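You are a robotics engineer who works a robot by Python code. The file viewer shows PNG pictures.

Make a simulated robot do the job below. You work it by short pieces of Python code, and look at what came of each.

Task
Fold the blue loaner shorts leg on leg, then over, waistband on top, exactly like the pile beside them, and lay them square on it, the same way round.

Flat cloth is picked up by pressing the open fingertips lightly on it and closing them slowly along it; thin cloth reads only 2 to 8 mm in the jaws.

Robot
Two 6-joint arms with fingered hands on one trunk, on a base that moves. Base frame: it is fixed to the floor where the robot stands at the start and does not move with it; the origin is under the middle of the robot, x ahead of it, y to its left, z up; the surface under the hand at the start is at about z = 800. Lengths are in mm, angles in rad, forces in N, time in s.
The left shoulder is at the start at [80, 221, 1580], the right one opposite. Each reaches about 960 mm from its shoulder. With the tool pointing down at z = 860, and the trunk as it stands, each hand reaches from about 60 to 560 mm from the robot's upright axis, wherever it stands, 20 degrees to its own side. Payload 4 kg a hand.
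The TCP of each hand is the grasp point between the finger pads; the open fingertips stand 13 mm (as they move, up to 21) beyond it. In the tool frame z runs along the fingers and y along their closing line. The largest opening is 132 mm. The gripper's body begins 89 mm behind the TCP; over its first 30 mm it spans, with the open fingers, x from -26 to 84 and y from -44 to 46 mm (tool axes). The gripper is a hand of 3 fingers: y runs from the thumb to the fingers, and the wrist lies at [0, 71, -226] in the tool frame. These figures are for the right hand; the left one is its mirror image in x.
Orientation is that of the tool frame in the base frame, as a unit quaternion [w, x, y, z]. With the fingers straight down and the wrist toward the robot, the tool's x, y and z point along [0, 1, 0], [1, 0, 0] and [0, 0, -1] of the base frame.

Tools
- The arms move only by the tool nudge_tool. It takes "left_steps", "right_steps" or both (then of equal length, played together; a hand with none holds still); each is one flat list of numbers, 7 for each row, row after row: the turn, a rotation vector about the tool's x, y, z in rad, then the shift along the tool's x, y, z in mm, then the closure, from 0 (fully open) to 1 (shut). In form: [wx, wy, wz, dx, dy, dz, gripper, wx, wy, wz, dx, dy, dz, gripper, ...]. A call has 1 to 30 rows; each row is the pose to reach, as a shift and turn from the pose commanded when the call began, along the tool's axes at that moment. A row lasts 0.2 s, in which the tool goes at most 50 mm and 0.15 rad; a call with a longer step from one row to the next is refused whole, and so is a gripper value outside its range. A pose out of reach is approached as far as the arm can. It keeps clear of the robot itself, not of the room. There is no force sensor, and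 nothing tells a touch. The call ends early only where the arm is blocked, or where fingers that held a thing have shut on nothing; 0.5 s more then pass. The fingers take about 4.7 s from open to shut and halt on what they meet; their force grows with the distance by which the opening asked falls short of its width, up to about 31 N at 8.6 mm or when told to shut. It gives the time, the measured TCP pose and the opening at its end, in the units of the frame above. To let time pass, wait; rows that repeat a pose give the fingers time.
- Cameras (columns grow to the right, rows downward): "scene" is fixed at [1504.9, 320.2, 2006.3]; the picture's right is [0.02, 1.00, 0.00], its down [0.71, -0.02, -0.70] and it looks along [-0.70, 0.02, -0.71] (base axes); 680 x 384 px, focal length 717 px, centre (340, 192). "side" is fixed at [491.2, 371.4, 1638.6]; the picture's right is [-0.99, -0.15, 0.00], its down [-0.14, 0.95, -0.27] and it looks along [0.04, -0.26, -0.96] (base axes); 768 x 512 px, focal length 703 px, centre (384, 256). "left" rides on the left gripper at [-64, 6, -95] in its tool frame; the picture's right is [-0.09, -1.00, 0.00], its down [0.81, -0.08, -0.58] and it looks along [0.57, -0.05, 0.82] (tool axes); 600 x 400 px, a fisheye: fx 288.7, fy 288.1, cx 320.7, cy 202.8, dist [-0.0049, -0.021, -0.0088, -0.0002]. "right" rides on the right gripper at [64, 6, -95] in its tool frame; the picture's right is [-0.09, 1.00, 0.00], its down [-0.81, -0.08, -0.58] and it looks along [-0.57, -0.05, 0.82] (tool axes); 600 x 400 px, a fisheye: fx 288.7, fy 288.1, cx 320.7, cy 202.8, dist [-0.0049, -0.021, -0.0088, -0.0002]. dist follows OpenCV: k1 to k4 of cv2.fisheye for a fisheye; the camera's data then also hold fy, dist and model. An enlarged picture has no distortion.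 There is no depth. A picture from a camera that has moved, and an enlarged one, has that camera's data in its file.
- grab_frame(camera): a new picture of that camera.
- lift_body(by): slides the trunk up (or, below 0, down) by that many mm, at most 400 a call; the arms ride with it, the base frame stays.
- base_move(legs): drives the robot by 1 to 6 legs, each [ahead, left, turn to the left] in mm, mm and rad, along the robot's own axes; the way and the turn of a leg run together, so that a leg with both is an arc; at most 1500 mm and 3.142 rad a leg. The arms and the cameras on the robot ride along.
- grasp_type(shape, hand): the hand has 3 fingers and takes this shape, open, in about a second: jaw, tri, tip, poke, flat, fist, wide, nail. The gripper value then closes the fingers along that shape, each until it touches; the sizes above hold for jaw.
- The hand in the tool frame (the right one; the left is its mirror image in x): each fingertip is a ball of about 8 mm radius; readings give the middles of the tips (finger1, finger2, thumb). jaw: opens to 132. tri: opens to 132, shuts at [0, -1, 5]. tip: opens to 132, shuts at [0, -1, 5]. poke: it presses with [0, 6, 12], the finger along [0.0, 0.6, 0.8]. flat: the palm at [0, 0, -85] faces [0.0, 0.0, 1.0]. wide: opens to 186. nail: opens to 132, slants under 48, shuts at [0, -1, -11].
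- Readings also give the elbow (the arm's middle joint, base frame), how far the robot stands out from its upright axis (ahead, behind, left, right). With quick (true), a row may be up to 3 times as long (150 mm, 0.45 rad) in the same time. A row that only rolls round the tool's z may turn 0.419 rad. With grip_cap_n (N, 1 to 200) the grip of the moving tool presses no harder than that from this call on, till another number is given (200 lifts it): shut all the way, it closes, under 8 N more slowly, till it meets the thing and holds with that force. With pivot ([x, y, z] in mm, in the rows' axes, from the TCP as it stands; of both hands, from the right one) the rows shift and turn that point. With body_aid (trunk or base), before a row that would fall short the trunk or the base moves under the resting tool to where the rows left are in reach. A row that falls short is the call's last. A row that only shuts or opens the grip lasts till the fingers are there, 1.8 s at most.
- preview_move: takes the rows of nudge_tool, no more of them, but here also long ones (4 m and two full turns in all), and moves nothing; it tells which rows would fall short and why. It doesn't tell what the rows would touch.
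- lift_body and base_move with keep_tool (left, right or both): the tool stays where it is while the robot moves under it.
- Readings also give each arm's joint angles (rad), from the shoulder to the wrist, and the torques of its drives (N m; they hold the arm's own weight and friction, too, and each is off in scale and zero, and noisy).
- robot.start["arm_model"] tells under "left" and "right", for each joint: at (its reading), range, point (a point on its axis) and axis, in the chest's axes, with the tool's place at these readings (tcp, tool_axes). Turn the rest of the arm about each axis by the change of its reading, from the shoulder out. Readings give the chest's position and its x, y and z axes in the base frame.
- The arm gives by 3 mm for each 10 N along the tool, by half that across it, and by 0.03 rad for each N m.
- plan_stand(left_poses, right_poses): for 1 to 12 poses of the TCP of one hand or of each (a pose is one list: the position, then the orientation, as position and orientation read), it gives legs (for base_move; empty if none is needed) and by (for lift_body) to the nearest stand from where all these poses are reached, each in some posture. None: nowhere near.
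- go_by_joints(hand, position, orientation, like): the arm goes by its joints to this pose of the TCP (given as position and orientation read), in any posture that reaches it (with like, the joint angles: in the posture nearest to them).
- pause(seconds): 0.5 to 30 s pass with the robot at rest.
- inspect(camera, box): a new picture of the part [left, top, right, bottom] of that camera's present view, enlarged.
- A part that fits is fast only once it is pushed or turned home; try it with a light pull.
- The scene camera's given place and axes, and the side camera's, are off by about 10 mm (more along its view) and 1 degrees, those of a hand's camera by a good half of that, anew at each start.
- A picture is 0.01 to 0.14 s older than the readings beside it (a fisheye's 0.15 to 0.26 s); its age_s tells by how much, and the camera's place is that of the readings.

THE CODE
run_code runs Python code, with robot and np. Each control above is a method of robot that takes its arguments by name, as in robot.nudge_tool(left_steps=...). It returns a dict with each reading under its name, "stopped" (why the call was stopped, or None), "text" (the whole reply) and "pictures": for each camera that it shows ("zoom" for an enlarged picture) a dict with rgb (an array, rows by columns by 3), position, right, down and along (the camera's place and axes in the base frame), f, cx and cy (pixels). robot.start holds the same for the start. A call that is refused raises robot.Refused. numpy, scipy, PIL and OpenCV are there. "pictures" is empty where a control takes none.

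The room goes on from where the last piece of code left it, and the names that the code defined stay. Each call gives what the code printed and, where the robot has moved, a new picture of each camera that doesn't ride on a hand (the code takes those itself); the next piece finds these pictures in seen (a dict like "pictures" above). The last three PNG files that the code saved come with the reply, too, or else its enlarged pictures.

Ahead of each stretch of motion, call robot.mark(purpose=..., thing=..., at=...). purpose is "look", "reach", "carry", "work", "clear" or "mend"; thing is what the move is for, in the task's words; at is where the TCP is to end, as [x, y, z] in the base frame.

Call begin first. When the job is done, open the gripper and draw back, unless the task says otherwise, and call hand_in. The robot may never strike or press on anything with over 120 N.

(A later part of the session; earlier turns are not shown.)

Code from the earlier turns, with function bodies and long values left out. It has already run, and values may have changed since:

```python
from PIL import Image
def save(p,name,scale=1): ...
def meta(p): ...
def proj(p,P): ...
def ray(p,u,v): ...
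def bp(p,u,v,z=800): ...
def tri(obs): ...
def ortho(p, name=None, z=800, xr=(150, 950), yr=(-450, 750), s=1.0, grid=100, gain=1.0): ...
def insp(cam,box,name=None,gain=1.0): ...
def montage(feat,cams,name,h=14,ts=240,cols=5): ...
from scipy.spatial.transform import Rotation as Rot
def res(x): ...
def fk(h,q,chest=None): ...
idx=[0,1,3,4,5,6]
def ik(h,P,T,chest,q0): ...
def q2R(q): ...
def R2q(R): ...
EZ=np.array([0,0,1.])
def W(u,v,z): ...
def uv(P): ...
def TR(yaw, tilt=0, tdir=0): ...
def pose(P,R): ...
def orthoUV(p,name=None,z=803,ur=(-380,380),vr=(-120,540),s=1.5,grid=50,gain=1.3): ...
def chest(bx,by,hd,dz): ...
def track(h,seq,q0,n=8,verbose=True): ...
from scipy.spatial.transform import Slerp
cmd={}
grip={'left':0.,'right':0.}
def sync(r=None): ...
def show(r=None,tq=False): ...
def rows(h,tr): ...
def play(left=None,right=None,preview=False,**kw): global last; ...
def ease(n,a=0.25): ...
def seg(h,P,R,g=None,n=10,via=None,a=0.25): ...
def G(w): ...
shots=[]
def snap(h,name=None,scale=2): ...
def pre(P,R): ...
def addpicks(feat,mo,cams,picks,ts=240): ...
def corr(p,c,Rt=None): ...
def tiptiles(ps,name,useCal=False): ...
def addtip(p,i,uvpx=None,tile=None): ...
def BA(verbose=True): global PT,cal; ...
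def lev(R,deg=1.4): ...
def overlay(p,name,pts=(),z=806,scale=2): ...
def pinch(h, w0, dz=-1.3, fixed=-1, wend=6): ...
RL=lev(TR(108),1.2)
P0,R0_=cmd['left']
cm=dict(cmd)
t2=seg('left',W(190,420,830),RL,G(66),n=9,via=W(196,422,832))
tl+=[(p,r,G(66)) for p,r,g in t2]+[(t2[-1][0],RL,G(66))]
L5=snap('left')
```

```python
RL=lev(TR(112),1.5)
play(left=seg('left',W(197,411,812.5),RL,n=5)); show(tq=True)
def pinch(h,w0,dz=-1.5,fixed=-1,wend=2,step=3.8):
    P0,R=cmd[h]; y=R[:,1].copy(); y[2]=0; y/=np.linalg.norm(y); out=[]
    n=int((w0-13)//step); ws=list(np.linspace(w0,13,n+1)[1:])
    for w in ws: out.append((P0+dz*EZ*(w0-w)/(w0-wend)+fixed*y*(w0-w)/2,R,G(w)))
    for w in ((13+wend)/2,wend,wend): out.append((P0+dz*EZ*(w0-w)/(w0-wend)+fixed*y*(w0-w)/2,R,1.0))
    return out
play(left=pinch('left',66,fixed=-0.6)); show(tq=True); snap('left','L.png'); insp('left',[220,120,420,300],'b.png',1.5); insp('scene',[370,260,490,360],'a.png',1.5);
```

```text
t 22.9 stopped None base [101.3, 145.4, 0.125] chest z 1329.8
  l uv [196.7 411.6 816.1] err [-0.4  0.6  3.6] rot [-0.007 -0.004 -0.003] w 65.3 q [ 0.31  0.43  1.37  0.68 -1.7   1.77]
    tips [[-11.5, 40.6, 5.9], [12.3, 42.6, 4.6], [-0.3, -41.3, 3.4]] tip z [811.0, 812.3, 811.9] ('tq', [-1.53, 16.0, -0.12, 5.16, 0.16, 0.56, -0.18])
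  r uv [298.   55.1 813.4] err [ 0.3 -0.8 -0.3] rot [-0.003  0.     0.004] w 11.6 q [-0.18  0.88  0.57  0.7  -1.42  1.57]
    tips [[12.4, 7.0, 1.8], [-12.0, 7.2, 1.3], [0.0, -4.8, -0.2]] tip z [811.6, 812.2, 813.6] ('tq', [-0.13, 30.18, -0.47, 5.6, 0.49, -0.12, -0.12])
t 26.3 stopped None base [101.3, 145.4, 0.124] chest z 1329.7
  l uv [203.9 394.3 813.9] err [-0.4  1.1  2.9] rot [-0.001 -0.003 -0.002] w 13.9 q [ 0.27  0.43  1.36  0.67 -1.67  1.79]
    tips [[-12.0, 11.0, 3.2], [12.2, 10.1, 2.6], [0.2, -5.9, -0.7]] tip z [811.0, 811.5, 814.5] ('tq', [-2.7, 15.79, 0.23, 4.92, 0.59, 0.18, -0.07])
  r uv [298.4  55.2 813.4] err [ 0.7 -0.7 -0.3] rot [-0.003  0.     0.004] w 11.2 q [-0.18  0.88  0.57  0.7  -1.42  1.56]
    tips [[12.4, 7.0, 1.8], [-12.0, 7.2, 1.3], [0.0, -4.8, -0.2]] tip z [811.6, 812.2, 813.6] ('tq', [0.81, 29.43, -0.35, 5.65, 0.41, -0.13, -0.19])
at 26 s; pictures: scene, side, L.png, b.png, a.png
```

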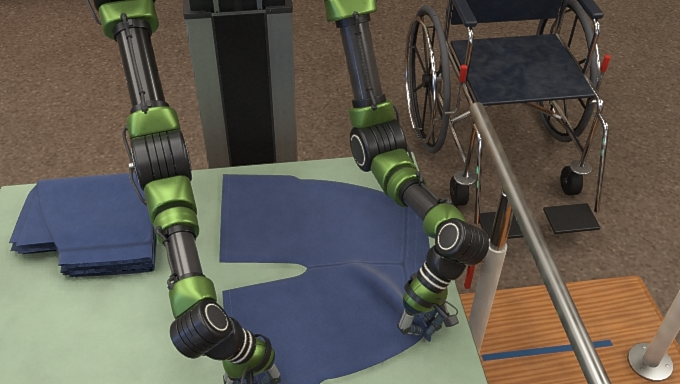

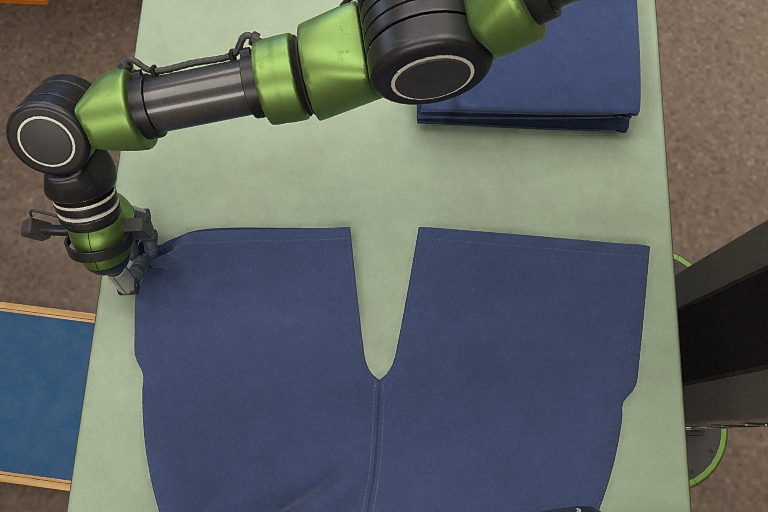

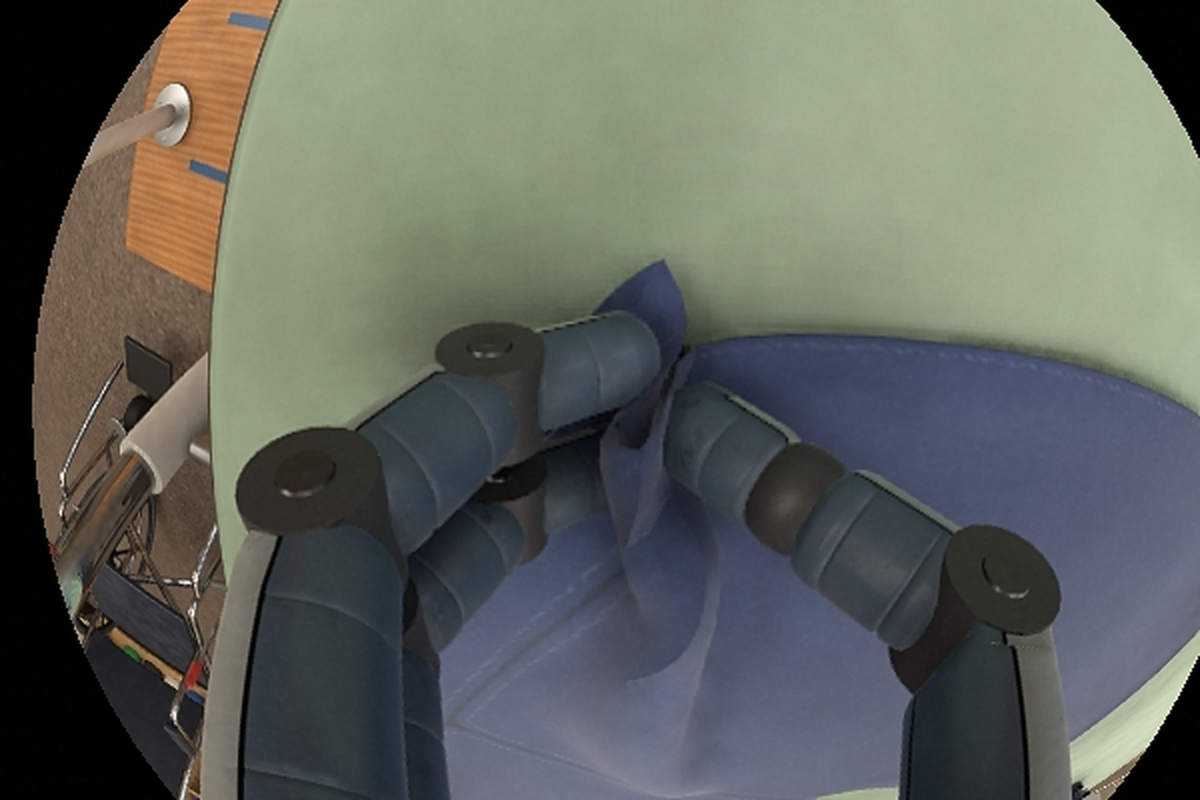

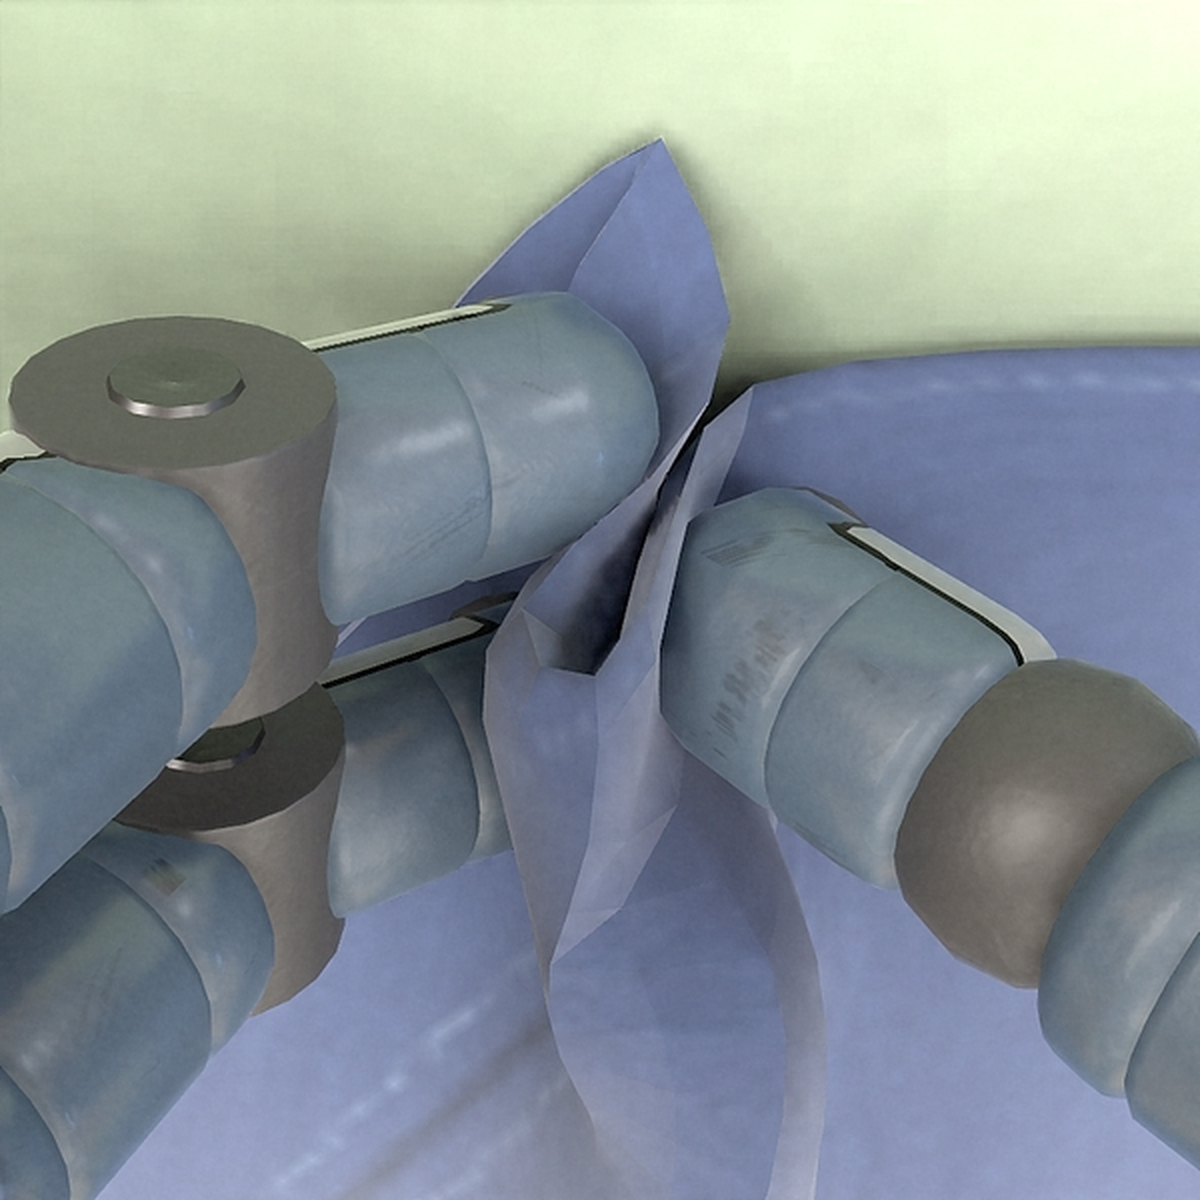

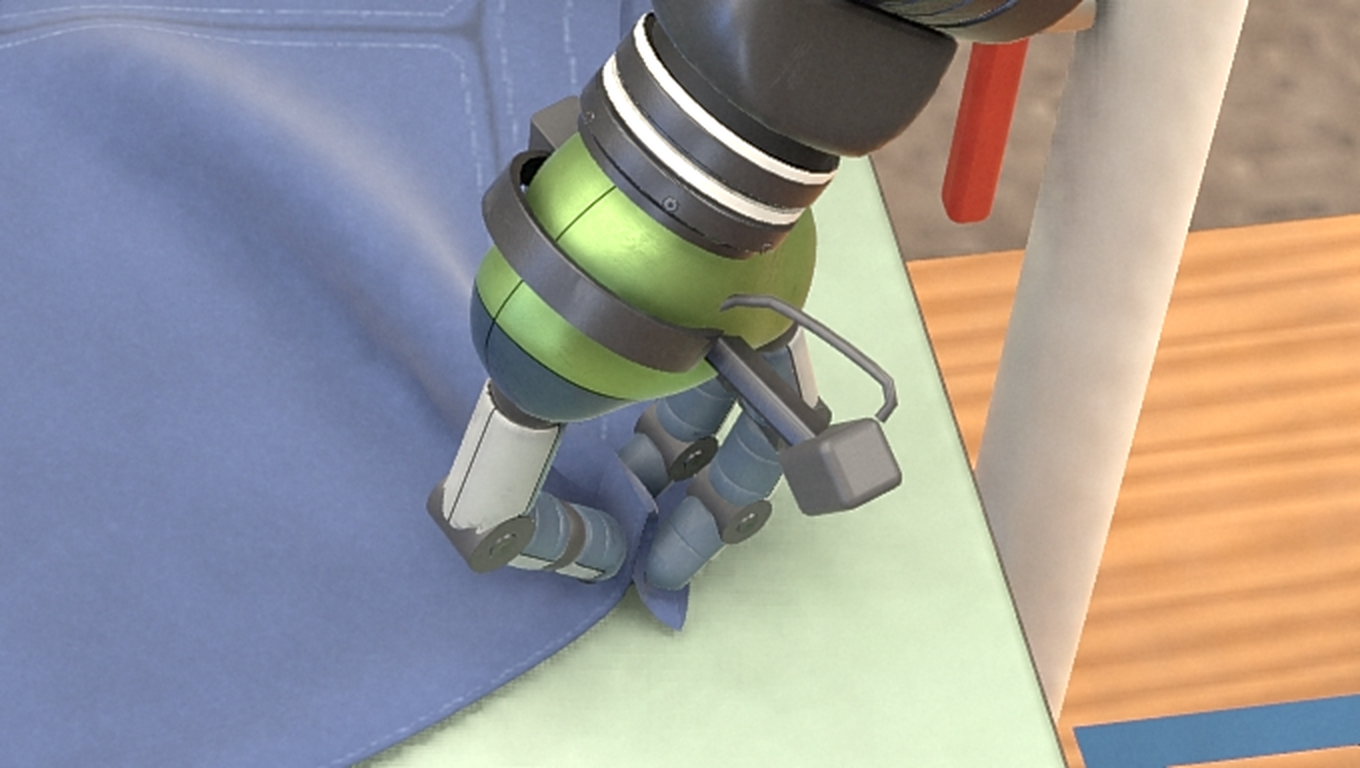

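```python
def views(z=806,name='o1.png',s=1.2,ur=(-380,380),vr=(-120,540),grid=50):
    a=orthoUV(corr(seen['scene'],'scene'),z=z,s=s,ur=ur,vr=vr,grid=grid); b=orthoUV(corr(seen['side'],'side'),z=z,s=s,ur=ur,vr=vr,grid=grid); Image.fromarray(np.hstack([a,b])).save(name)
views()
Sc=corr(seen['scene'],'scene'); Dc=corr(seen['side'],'side')
for n,u,v in[('A',419,227),('D',650,246),('E',379,379),('B',350,227)]: print(n,uv(bp(Dc,u,v,805)))
```

```text
A [-36.6  -0.7 805. ]
D [-320.5   13.6  805. ]
E [  5.9 186.9 805. ]
B [ 48.7   2.4 805. ]
at 26 s; pictures: o1.png
```

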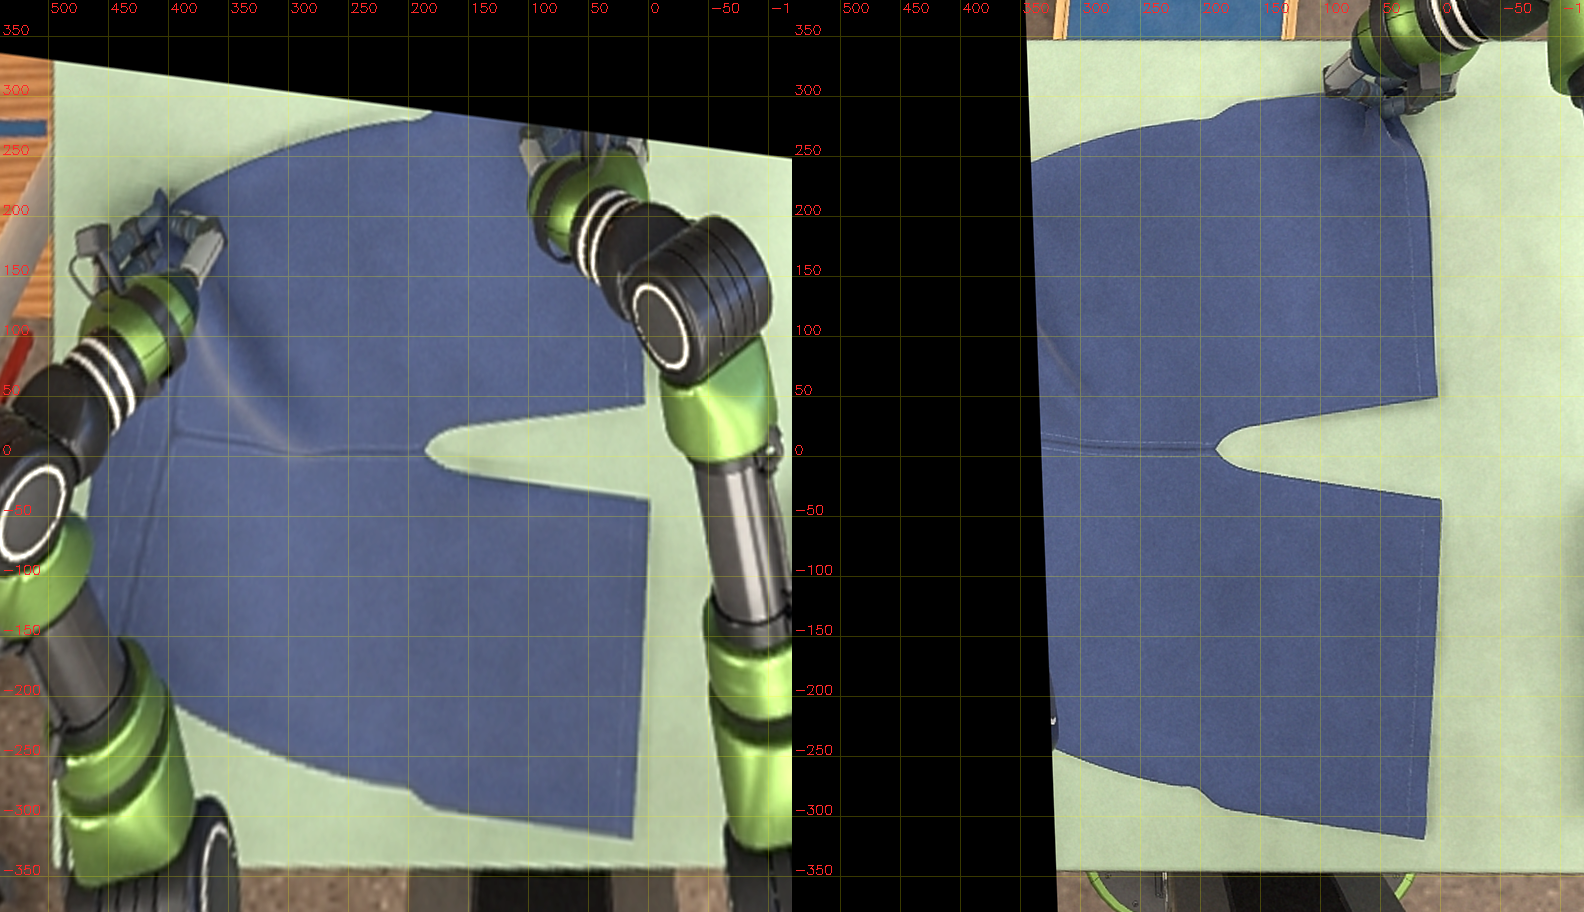

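```python
from scipy.interpolate import CubicSpline, PchipInterpolator
def TY(h,yaw,tilt): return TR(yaw,tilt,yaw-90 if yaw>0 else yaw+90)
def spl(h,keys,n,g=None,a=0.25):
    # keys: (t,P,R); starts from the commanded pose
    ts=[0]+[k[0] for k in keys]; Ps=[cmd[h][0]]+[k[1] for k in keys]; Rs=[cmd[h][1]]+[k[2] for k in keys]
    cs=PchipInterpolator(ts,np.array(Ps)); sl=Slerp(ts,Rot.from_matrix(Rs)); g=grip[h] if g is None else g
    return [(cs(s),sl(s).as_matrix(),g) for s in np.clip(ease(n,a),0,1)]
tl=spl('left',[(0.3,W(196,393,845),TY('left',109,6)),(0.65,W(177,391,882),TY('left',104,15)),(1,W(152,389,910),TY('left',98,25))],14)
trr=spl('right',[(0.3,W(272,57,880),TY('right',-86,6)),(0.65,W(210,58,958),TY('right',-88,15)),(1,W(135,60,1010),TY('right',-90,25))],14)
print([round(np.linalg.norm(a[0]-b[0])) for a,b in zip(tl,trr)])
t=play(tl,trr,preview=True); print(t)
if t.startswith('every'):
    robot.mark(purpose='work',thing='fold the blue loaner shorts leg on leg',at=[float(a) for a in W(-290,70,835)])
    play(tl,trr); show(); snap('left','L.png'); snap('right','R.png'); insp('scene',[200,160,480,384],'a.png',1.3)
```

```text
[350, 349, 349, 347, 346, 345, 344, 343, 343, 343, 343, 344, 344, 344]
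every row is in reach
left fingertips at the last pose, as now bent (base frame): [[638.0, 525.0, 912.0], [617.0, 518.0, 902.0], [630.0, 505.0, 910.0]]
right fingertips at the last pose, as now bent (base frame): [[664.0, 176.0, 1012.0], [643.0, 174.0, 1002.0], [651.0, 187.0, 1010.0]]
t 29.6 stopped None base [101.4, 145.4, 0.124] chest z 1329.7
  l uv [152.3 389.4 909.7] err [ 0.2  0.4 -0.3] rot [0.001 0.006 0.003] w 11.9 q [ 0.34  0.16  1.98  0.79 -1.78  1.53]
    tips [[-11.9, 8.8, 3.5], [12.2, 9.3, 2.6], [0.2, -5.9, -0.7]] tip z [911.5, 902.3, 910.2] 
  r uv [ 135.4   59.1 1009.2] err [ 0.6 -0.9 -0.8] rot [-0.004 -0.     0.001] w 9.6 q [-0.31  0.28  2.15  0.55 -1.77  2.02]
    tips [[11.8, 6.5, 2.1], [-12.3, 5.9, 1.2], [0.0, -4.8, -0.2]] tip z [1012.3, 1002.9, 1009.4]
at 30 s; pictures: scene, side, L.png, R.png, a.png
```

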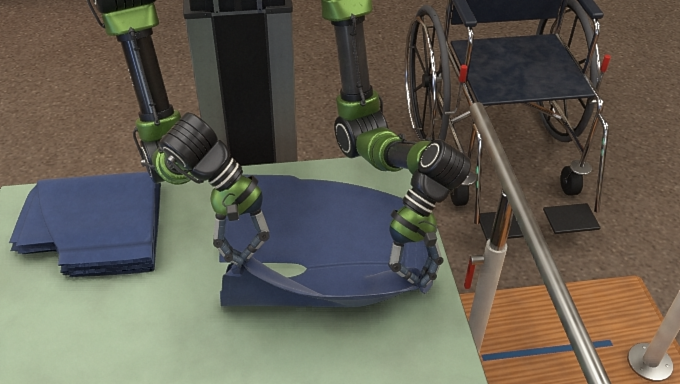

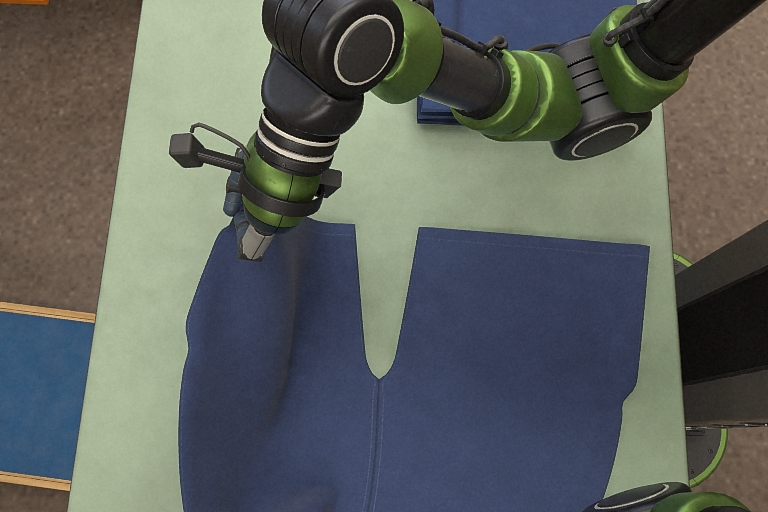

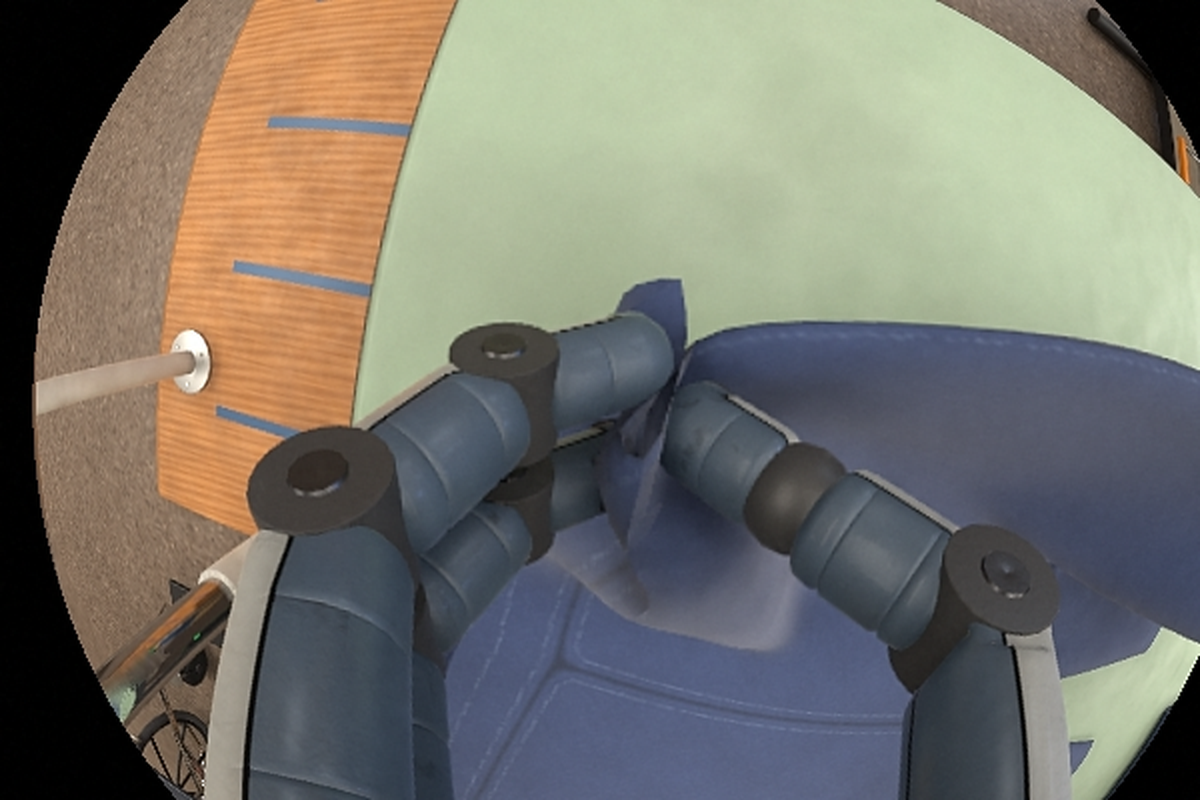

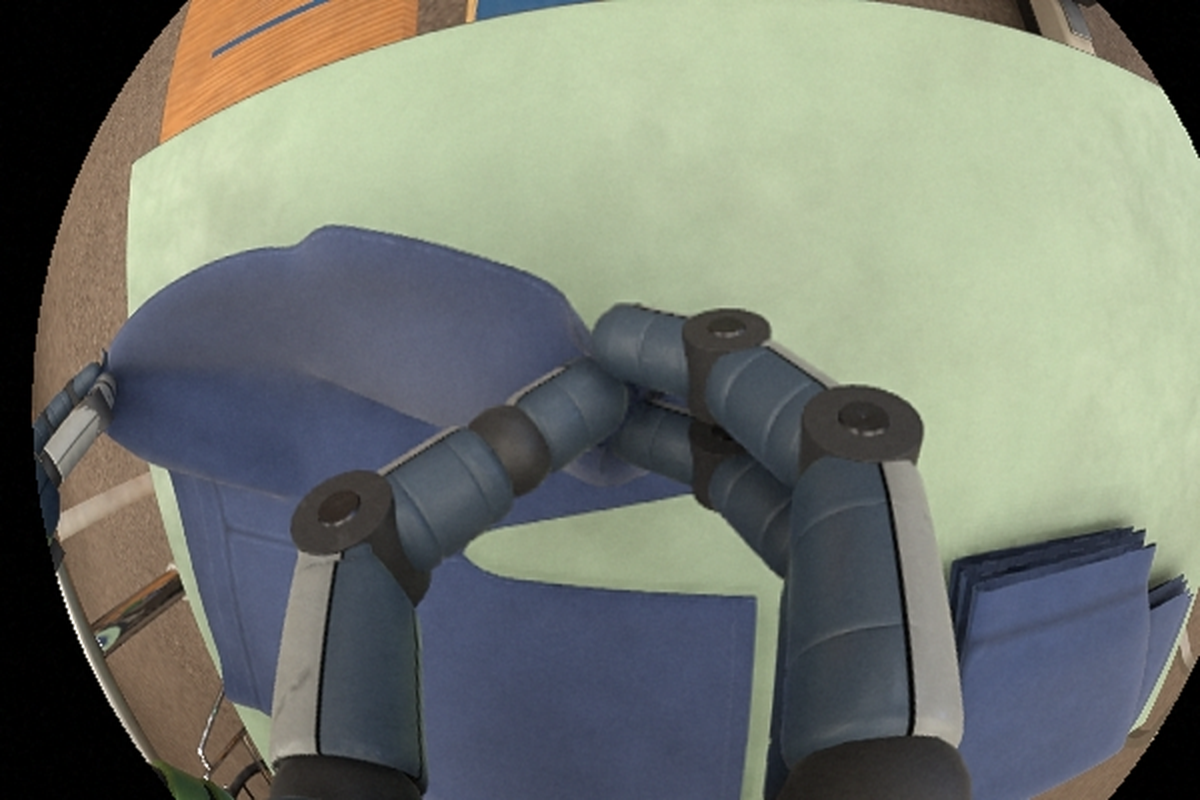

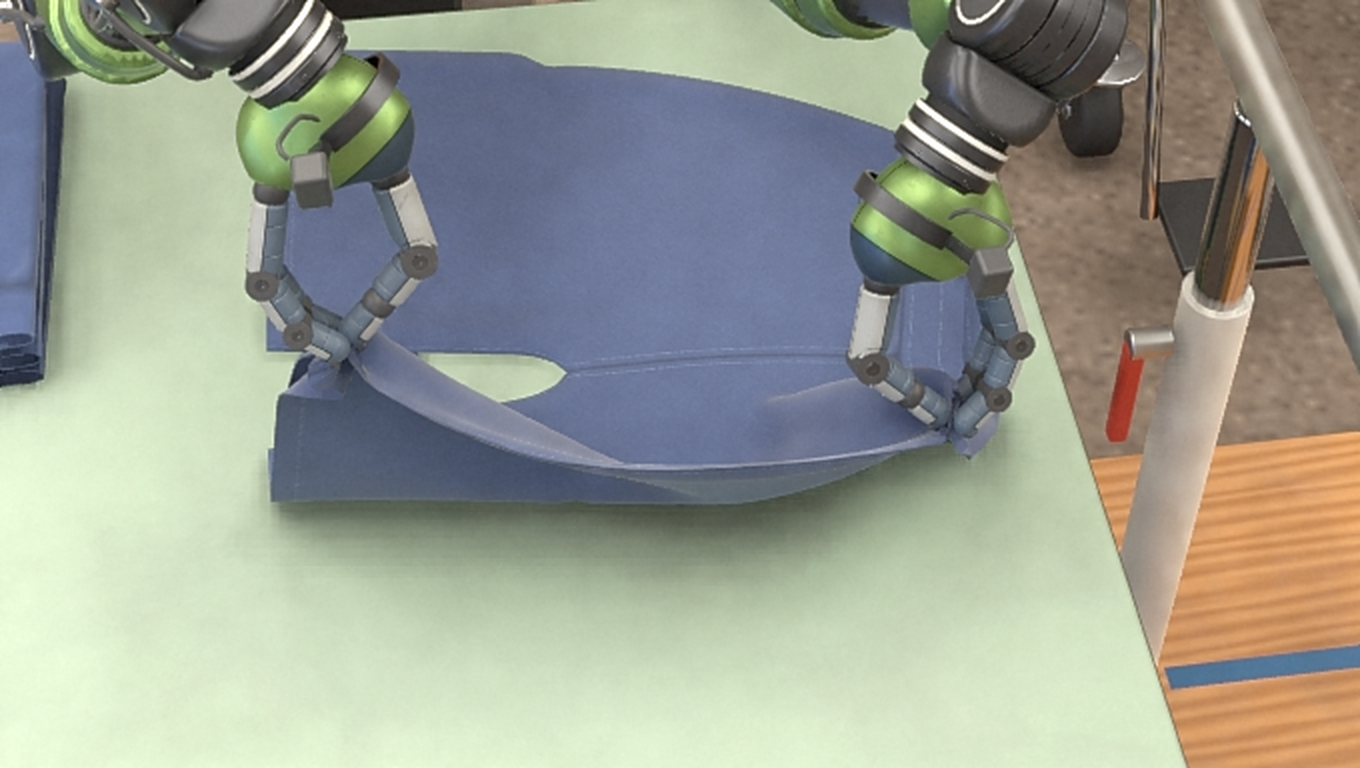

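```python
last=robot.base_move(legs=[[-270,0,0]]); sync(); show(); snap('left','L.png'); snap('right','R.png'); insp('scene',[190,110,470,330],'a.png',1.3);
```

```text
t 32.5 stopped None base [-171.4, 115.0, 0.115] chest z 1329.6
  l uv [-121.9  388.4  909.4] err [0. 0. 0.] rot [0. 0. 0.] w 11.9 q [ 0.34  0.15  1.98  0.79 -1.78  1.52]
    tips [[-11.9, 8.8, 3.5], [12.2, 9.3, 2.6], [0.2, -5.9, -0.7]] tip z [911.3, 901.8, 910.0] 
  r uv [-139.2   58.9 1008.5] err [0. 0. 0.] rot [0. 0. 0.] w 9.6 q [-0.31  0.28  2.15  0.55 -1.77  2.02]
    tips [[11.8, 6.5, 2.1], [-12.3, 5.9, 1.2], [0.0, -4.8, -0.2]] tip z [1011.6, 1002.3, 1008.7]
at 33 s; pictures: scene, side, L.png, R.png, a.png
```

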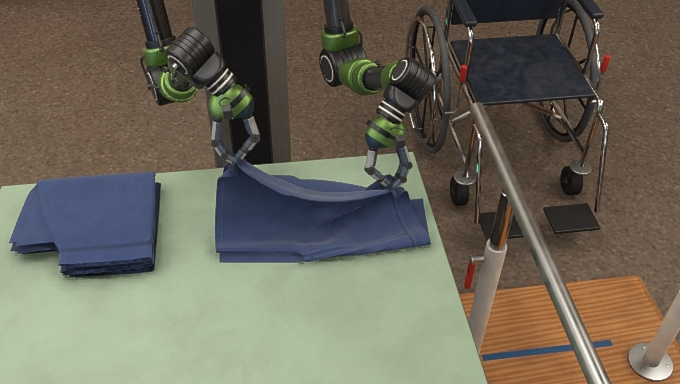

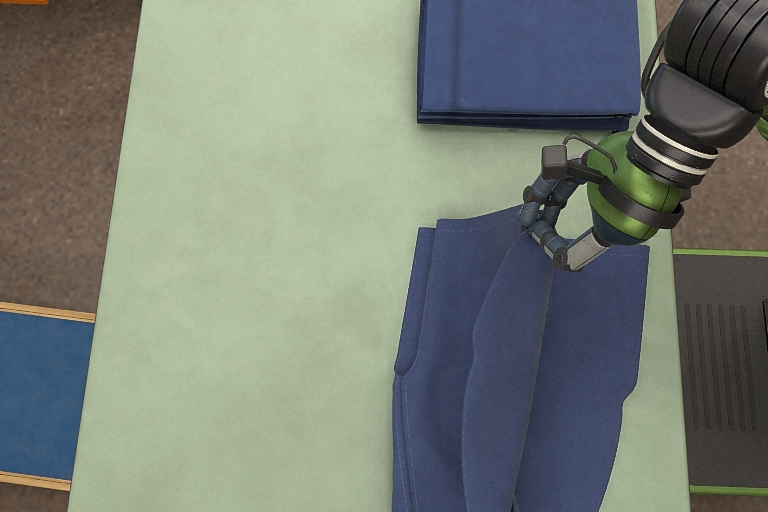

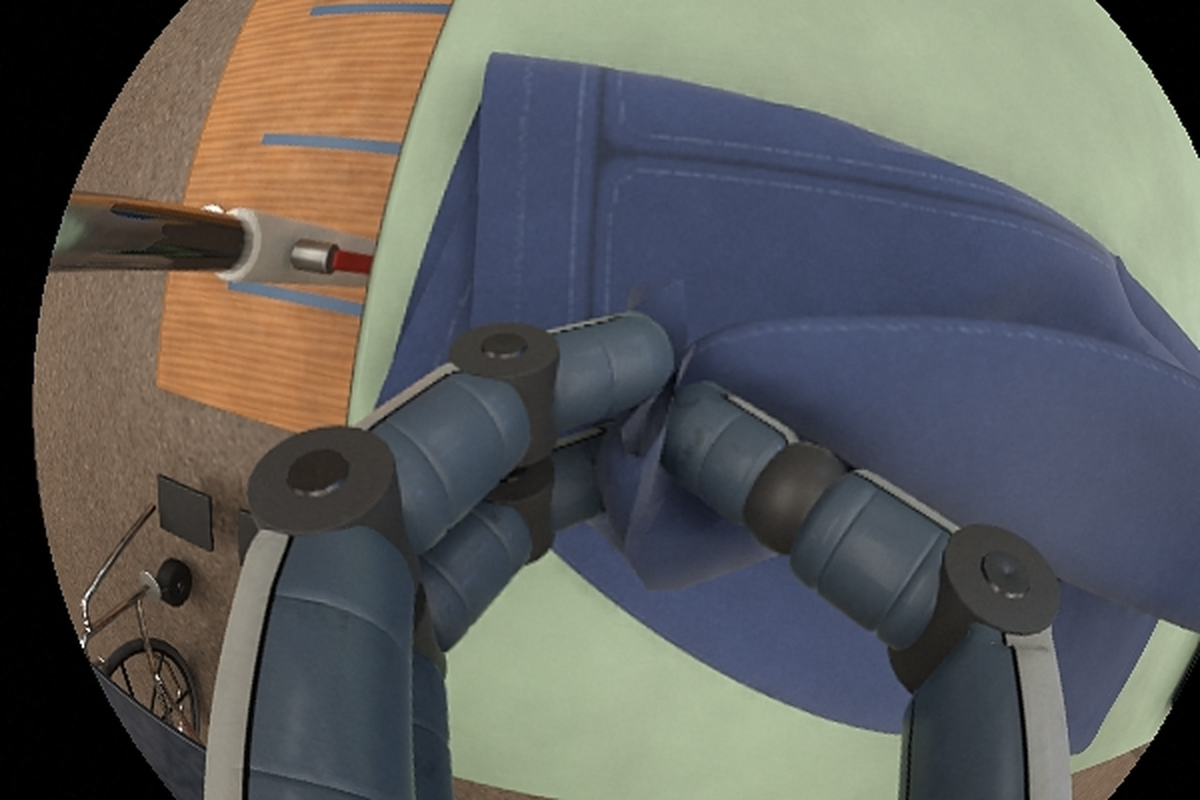

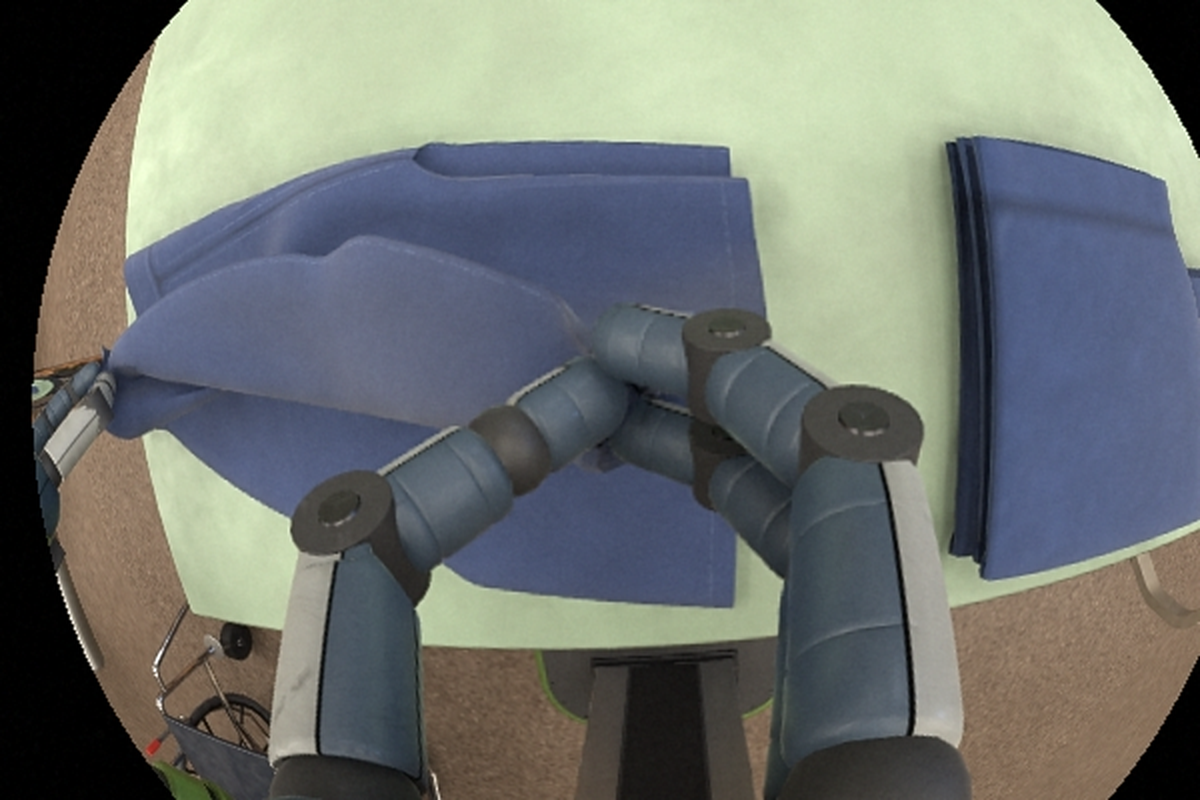

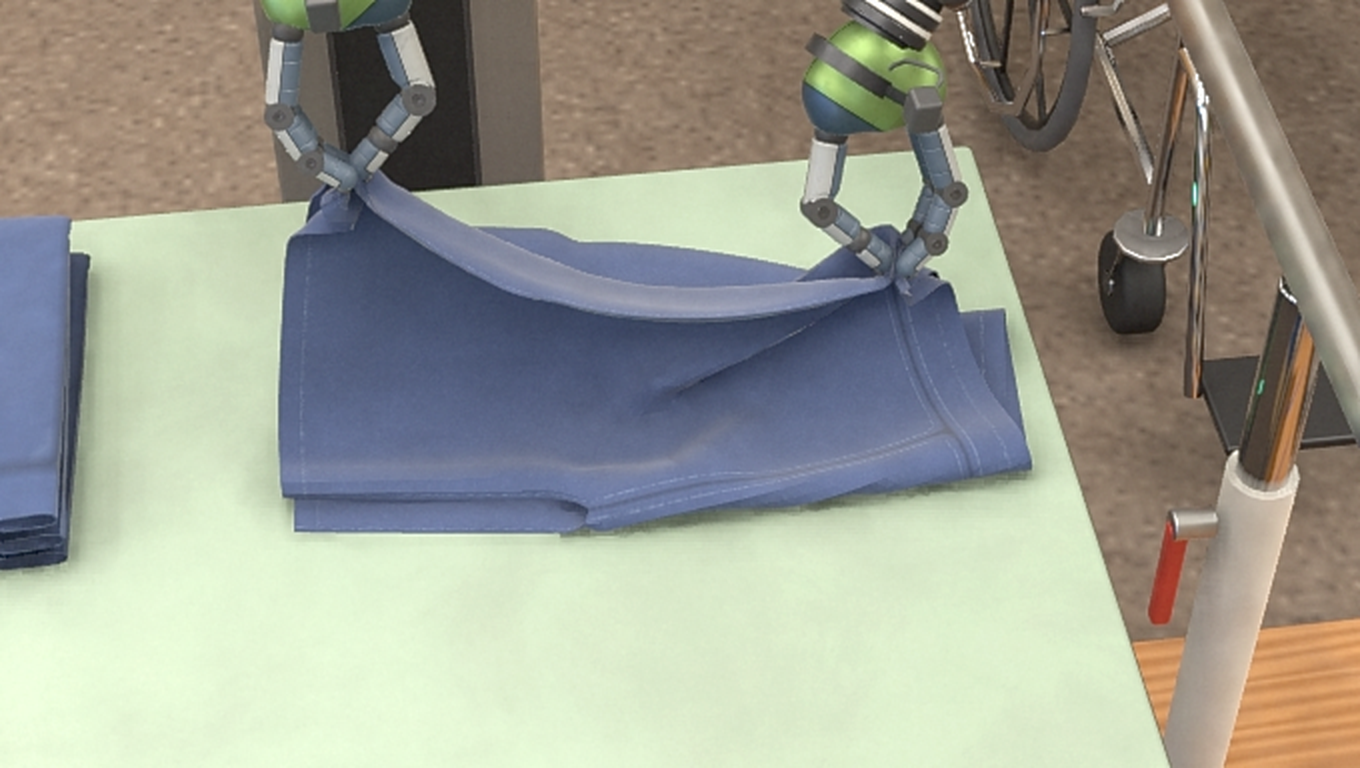

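```python
views(z=812,s=1.6,ur=(-360,80),vr=(-40,510))
Sc=corr(seen['scene'],'scene'); Dc=corr(seen['side'],'side'); Lq=corr(shots[-2],'left'); Rq=corr(shots[-1],'right')
Za=insp('scene',[190,110,470,330]); Zq=corr(Za,'scene')
def T(n,*o):
    X,e=tri(o); print(n,uv(X),e); return X
T('A',(Zq,295/2,530/2),(Dc,419,227),(Rq,729/2,147/2))
T('B',(Zq,283/2,496/2),(Dc,437,219),(Rq,748/2,179/2))
T('E',(Zq,588/2,524/2),(Dc,398,375),(Rq,414/2,155/2))
T('WC back',(Zq,945/2,432/2),(Lq,601/2,152/2))
T('fold top',(Zq,1031/2,466/2),(Lq,492/2,52/2))
T('notch',(Dc,474,331),(Rq,352/2,238/2))
print('G',uv(bp(Zq,1004/2,310/2,809)),'D',uv(bp(Dc,650,246,806)))
```

```text
A [-36.6   0.4 805.7] [np.float64(0.2), np.float64(0.8), np.float64(1.0)]
B [-58.   -6.8 815. ] [np.float64(0.9), np.float64(1.7), np.float64(0.7)]
E [-16.6 183.2 808.8] [np.float64(1.5), np.float64(1.4), np.float64(2.8)]
WC back [-54.  418.6 818.8] [np.float64(1.2), np.float64(1.2)]
fold top [-21.3 467.6 815.6] [np.float64(0.8), np.float64(0.8)]
notch [-87.3 150.7 948.8] [np.float64(0.3), np.float64(0.3)]
G [-167.8  483.   809. ] D [-320.2   13.9  806. ]
at 33 s; pictures: o1.png
```

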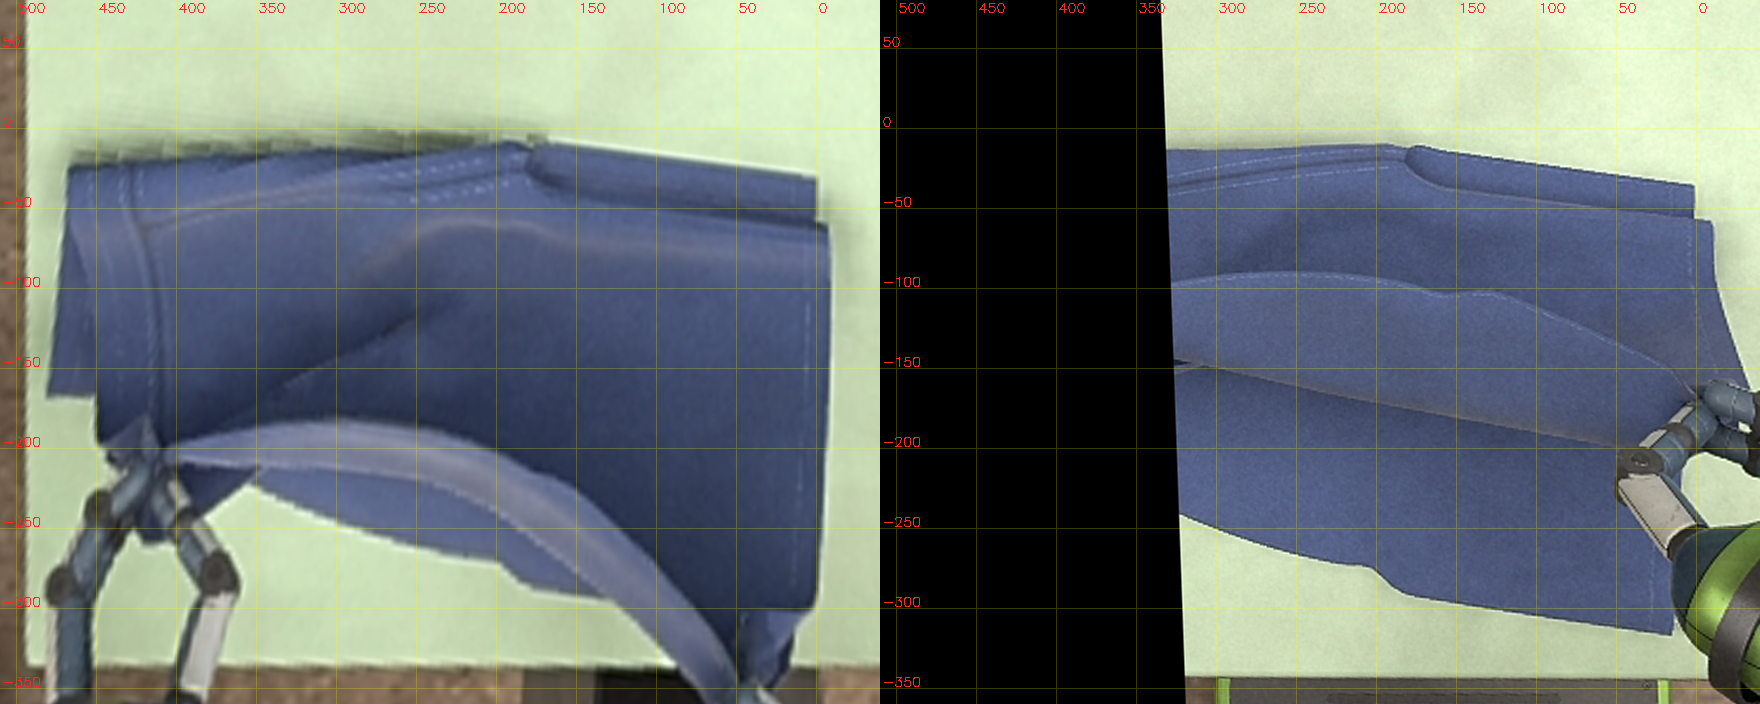

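```python
def chk(tl,trr,every=3):
    ch=(np.array(last['chest position']),np.array(last['chest axes']).T)
    for h,t in(('left',tl),('right',trr)):
        if not t: continue
        q=np.array(last[h+'_joint angles']); Q=[];E=[];el=[];wr=[]
        for P,R,g in t:
            q,e=ik(h,P,R,ch,q); Q.append(q[idx]); E.append(e); pts=fk(h,q,ch)[2]; el.append(pts[3]); wr.append(pts[5])
        Q=np.array(Q); print(h,'err %.1f'%max(E),'min',np.round(Q.min(0),2),'max',np.round(Q.max(0),2),'step %.2f'%np.abs(np.diff(Q,axis=0)).max(),'elbow',uv(el[-1]),'zmin %.0f'%min(e[2] for e in el),'wrist',uv(wr[-1]))
tl=seg('left',W(-15,393,938),TY('left',90,52),n=10,via=W(-65,390,935)); trr=seg('right',W(-48,69,1054),TY('right',-92,52),n=10,via=W(-95,62,1042))
print([round(np.linalg.norm(a[0]-b[0])) for a,b in zip(tl,trr)]); chk(tl,trr)
t=play(tl,trr,preview=True); print(t[:200])
if t.startswith('every'):
    robot.mark(purpose='mend',thing='bring the fold back to the centre seam of the shorts',at=[float(a) for a in tl[-1][0]])
    play(tl,trr); show(); snap('left','L.png'); snap('right','R.png'); Za=insp('scene',[190,110,470,330],'a.png',1.3)
```

```text
[345, 345, 345, 345, 346, 346, 346, 346, 346, 346]
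left err 0.0 min [ 0.34  0.16  1.77  0.79 -1.77  1.02] max [ 0.35  0.22  1.96  0.96 -1.45  1.51] step 0.08 elbow [-500.3  350.1  972.4] zmin 966 wrist [-192.7  463.8 1076.8]
right err 0.0 min [-0.34  0.27  2.08  0.39 -1.76  1.72] max [-0.31  0.29  2.14  0.54 -1.33  2.01] step 0.07 elbow [-481.9  -86.5  978.9] zmin 979 wrist [-228.2    4.6 1192.9]
every row is in reach
left fingertips at the last pose, as now bent (base frame): [[471.0, 505.0, 946.0], [457.0, 503.0, 927.0], [463.0, 489.0, 939.0]]
right fingertips at the last pose, as now bent (
t 35.4 stopped None base [-171.4, 115.0, 0.115] chest z 1329.7
  l uv [-15.  392.7 938.4] err [ 0.  -0.3  0.4] rot [-0.001  0.002  0.001] w 11.6 q [ 0.35  0.21  1.79  0.96 -1.45  1.03]
    tips [[-11.7, 8.4, 2.4], [12.2, 9.3, 2.6], [-0.5, -4.5, -0.8]] tip z [946.1, 927.2, 939.3] 
  r uv [ -48.6   68.6 1054.9] err [-0.6 -0.4  0.9] rot [0.003 0.    0.002] w 9.2 q [-0.34  0.26  2.1   0.39 -1.34  1.73]
    tips [[11.8, 6.5, 2.1], [-12.3, 5.9, 1.2], [0.0, -4.8, -0.2]] tip z [1062.9, 1044.5, 1055.0]
at 36 s; pictures: scene, side, L.png, R.png, a.png
```

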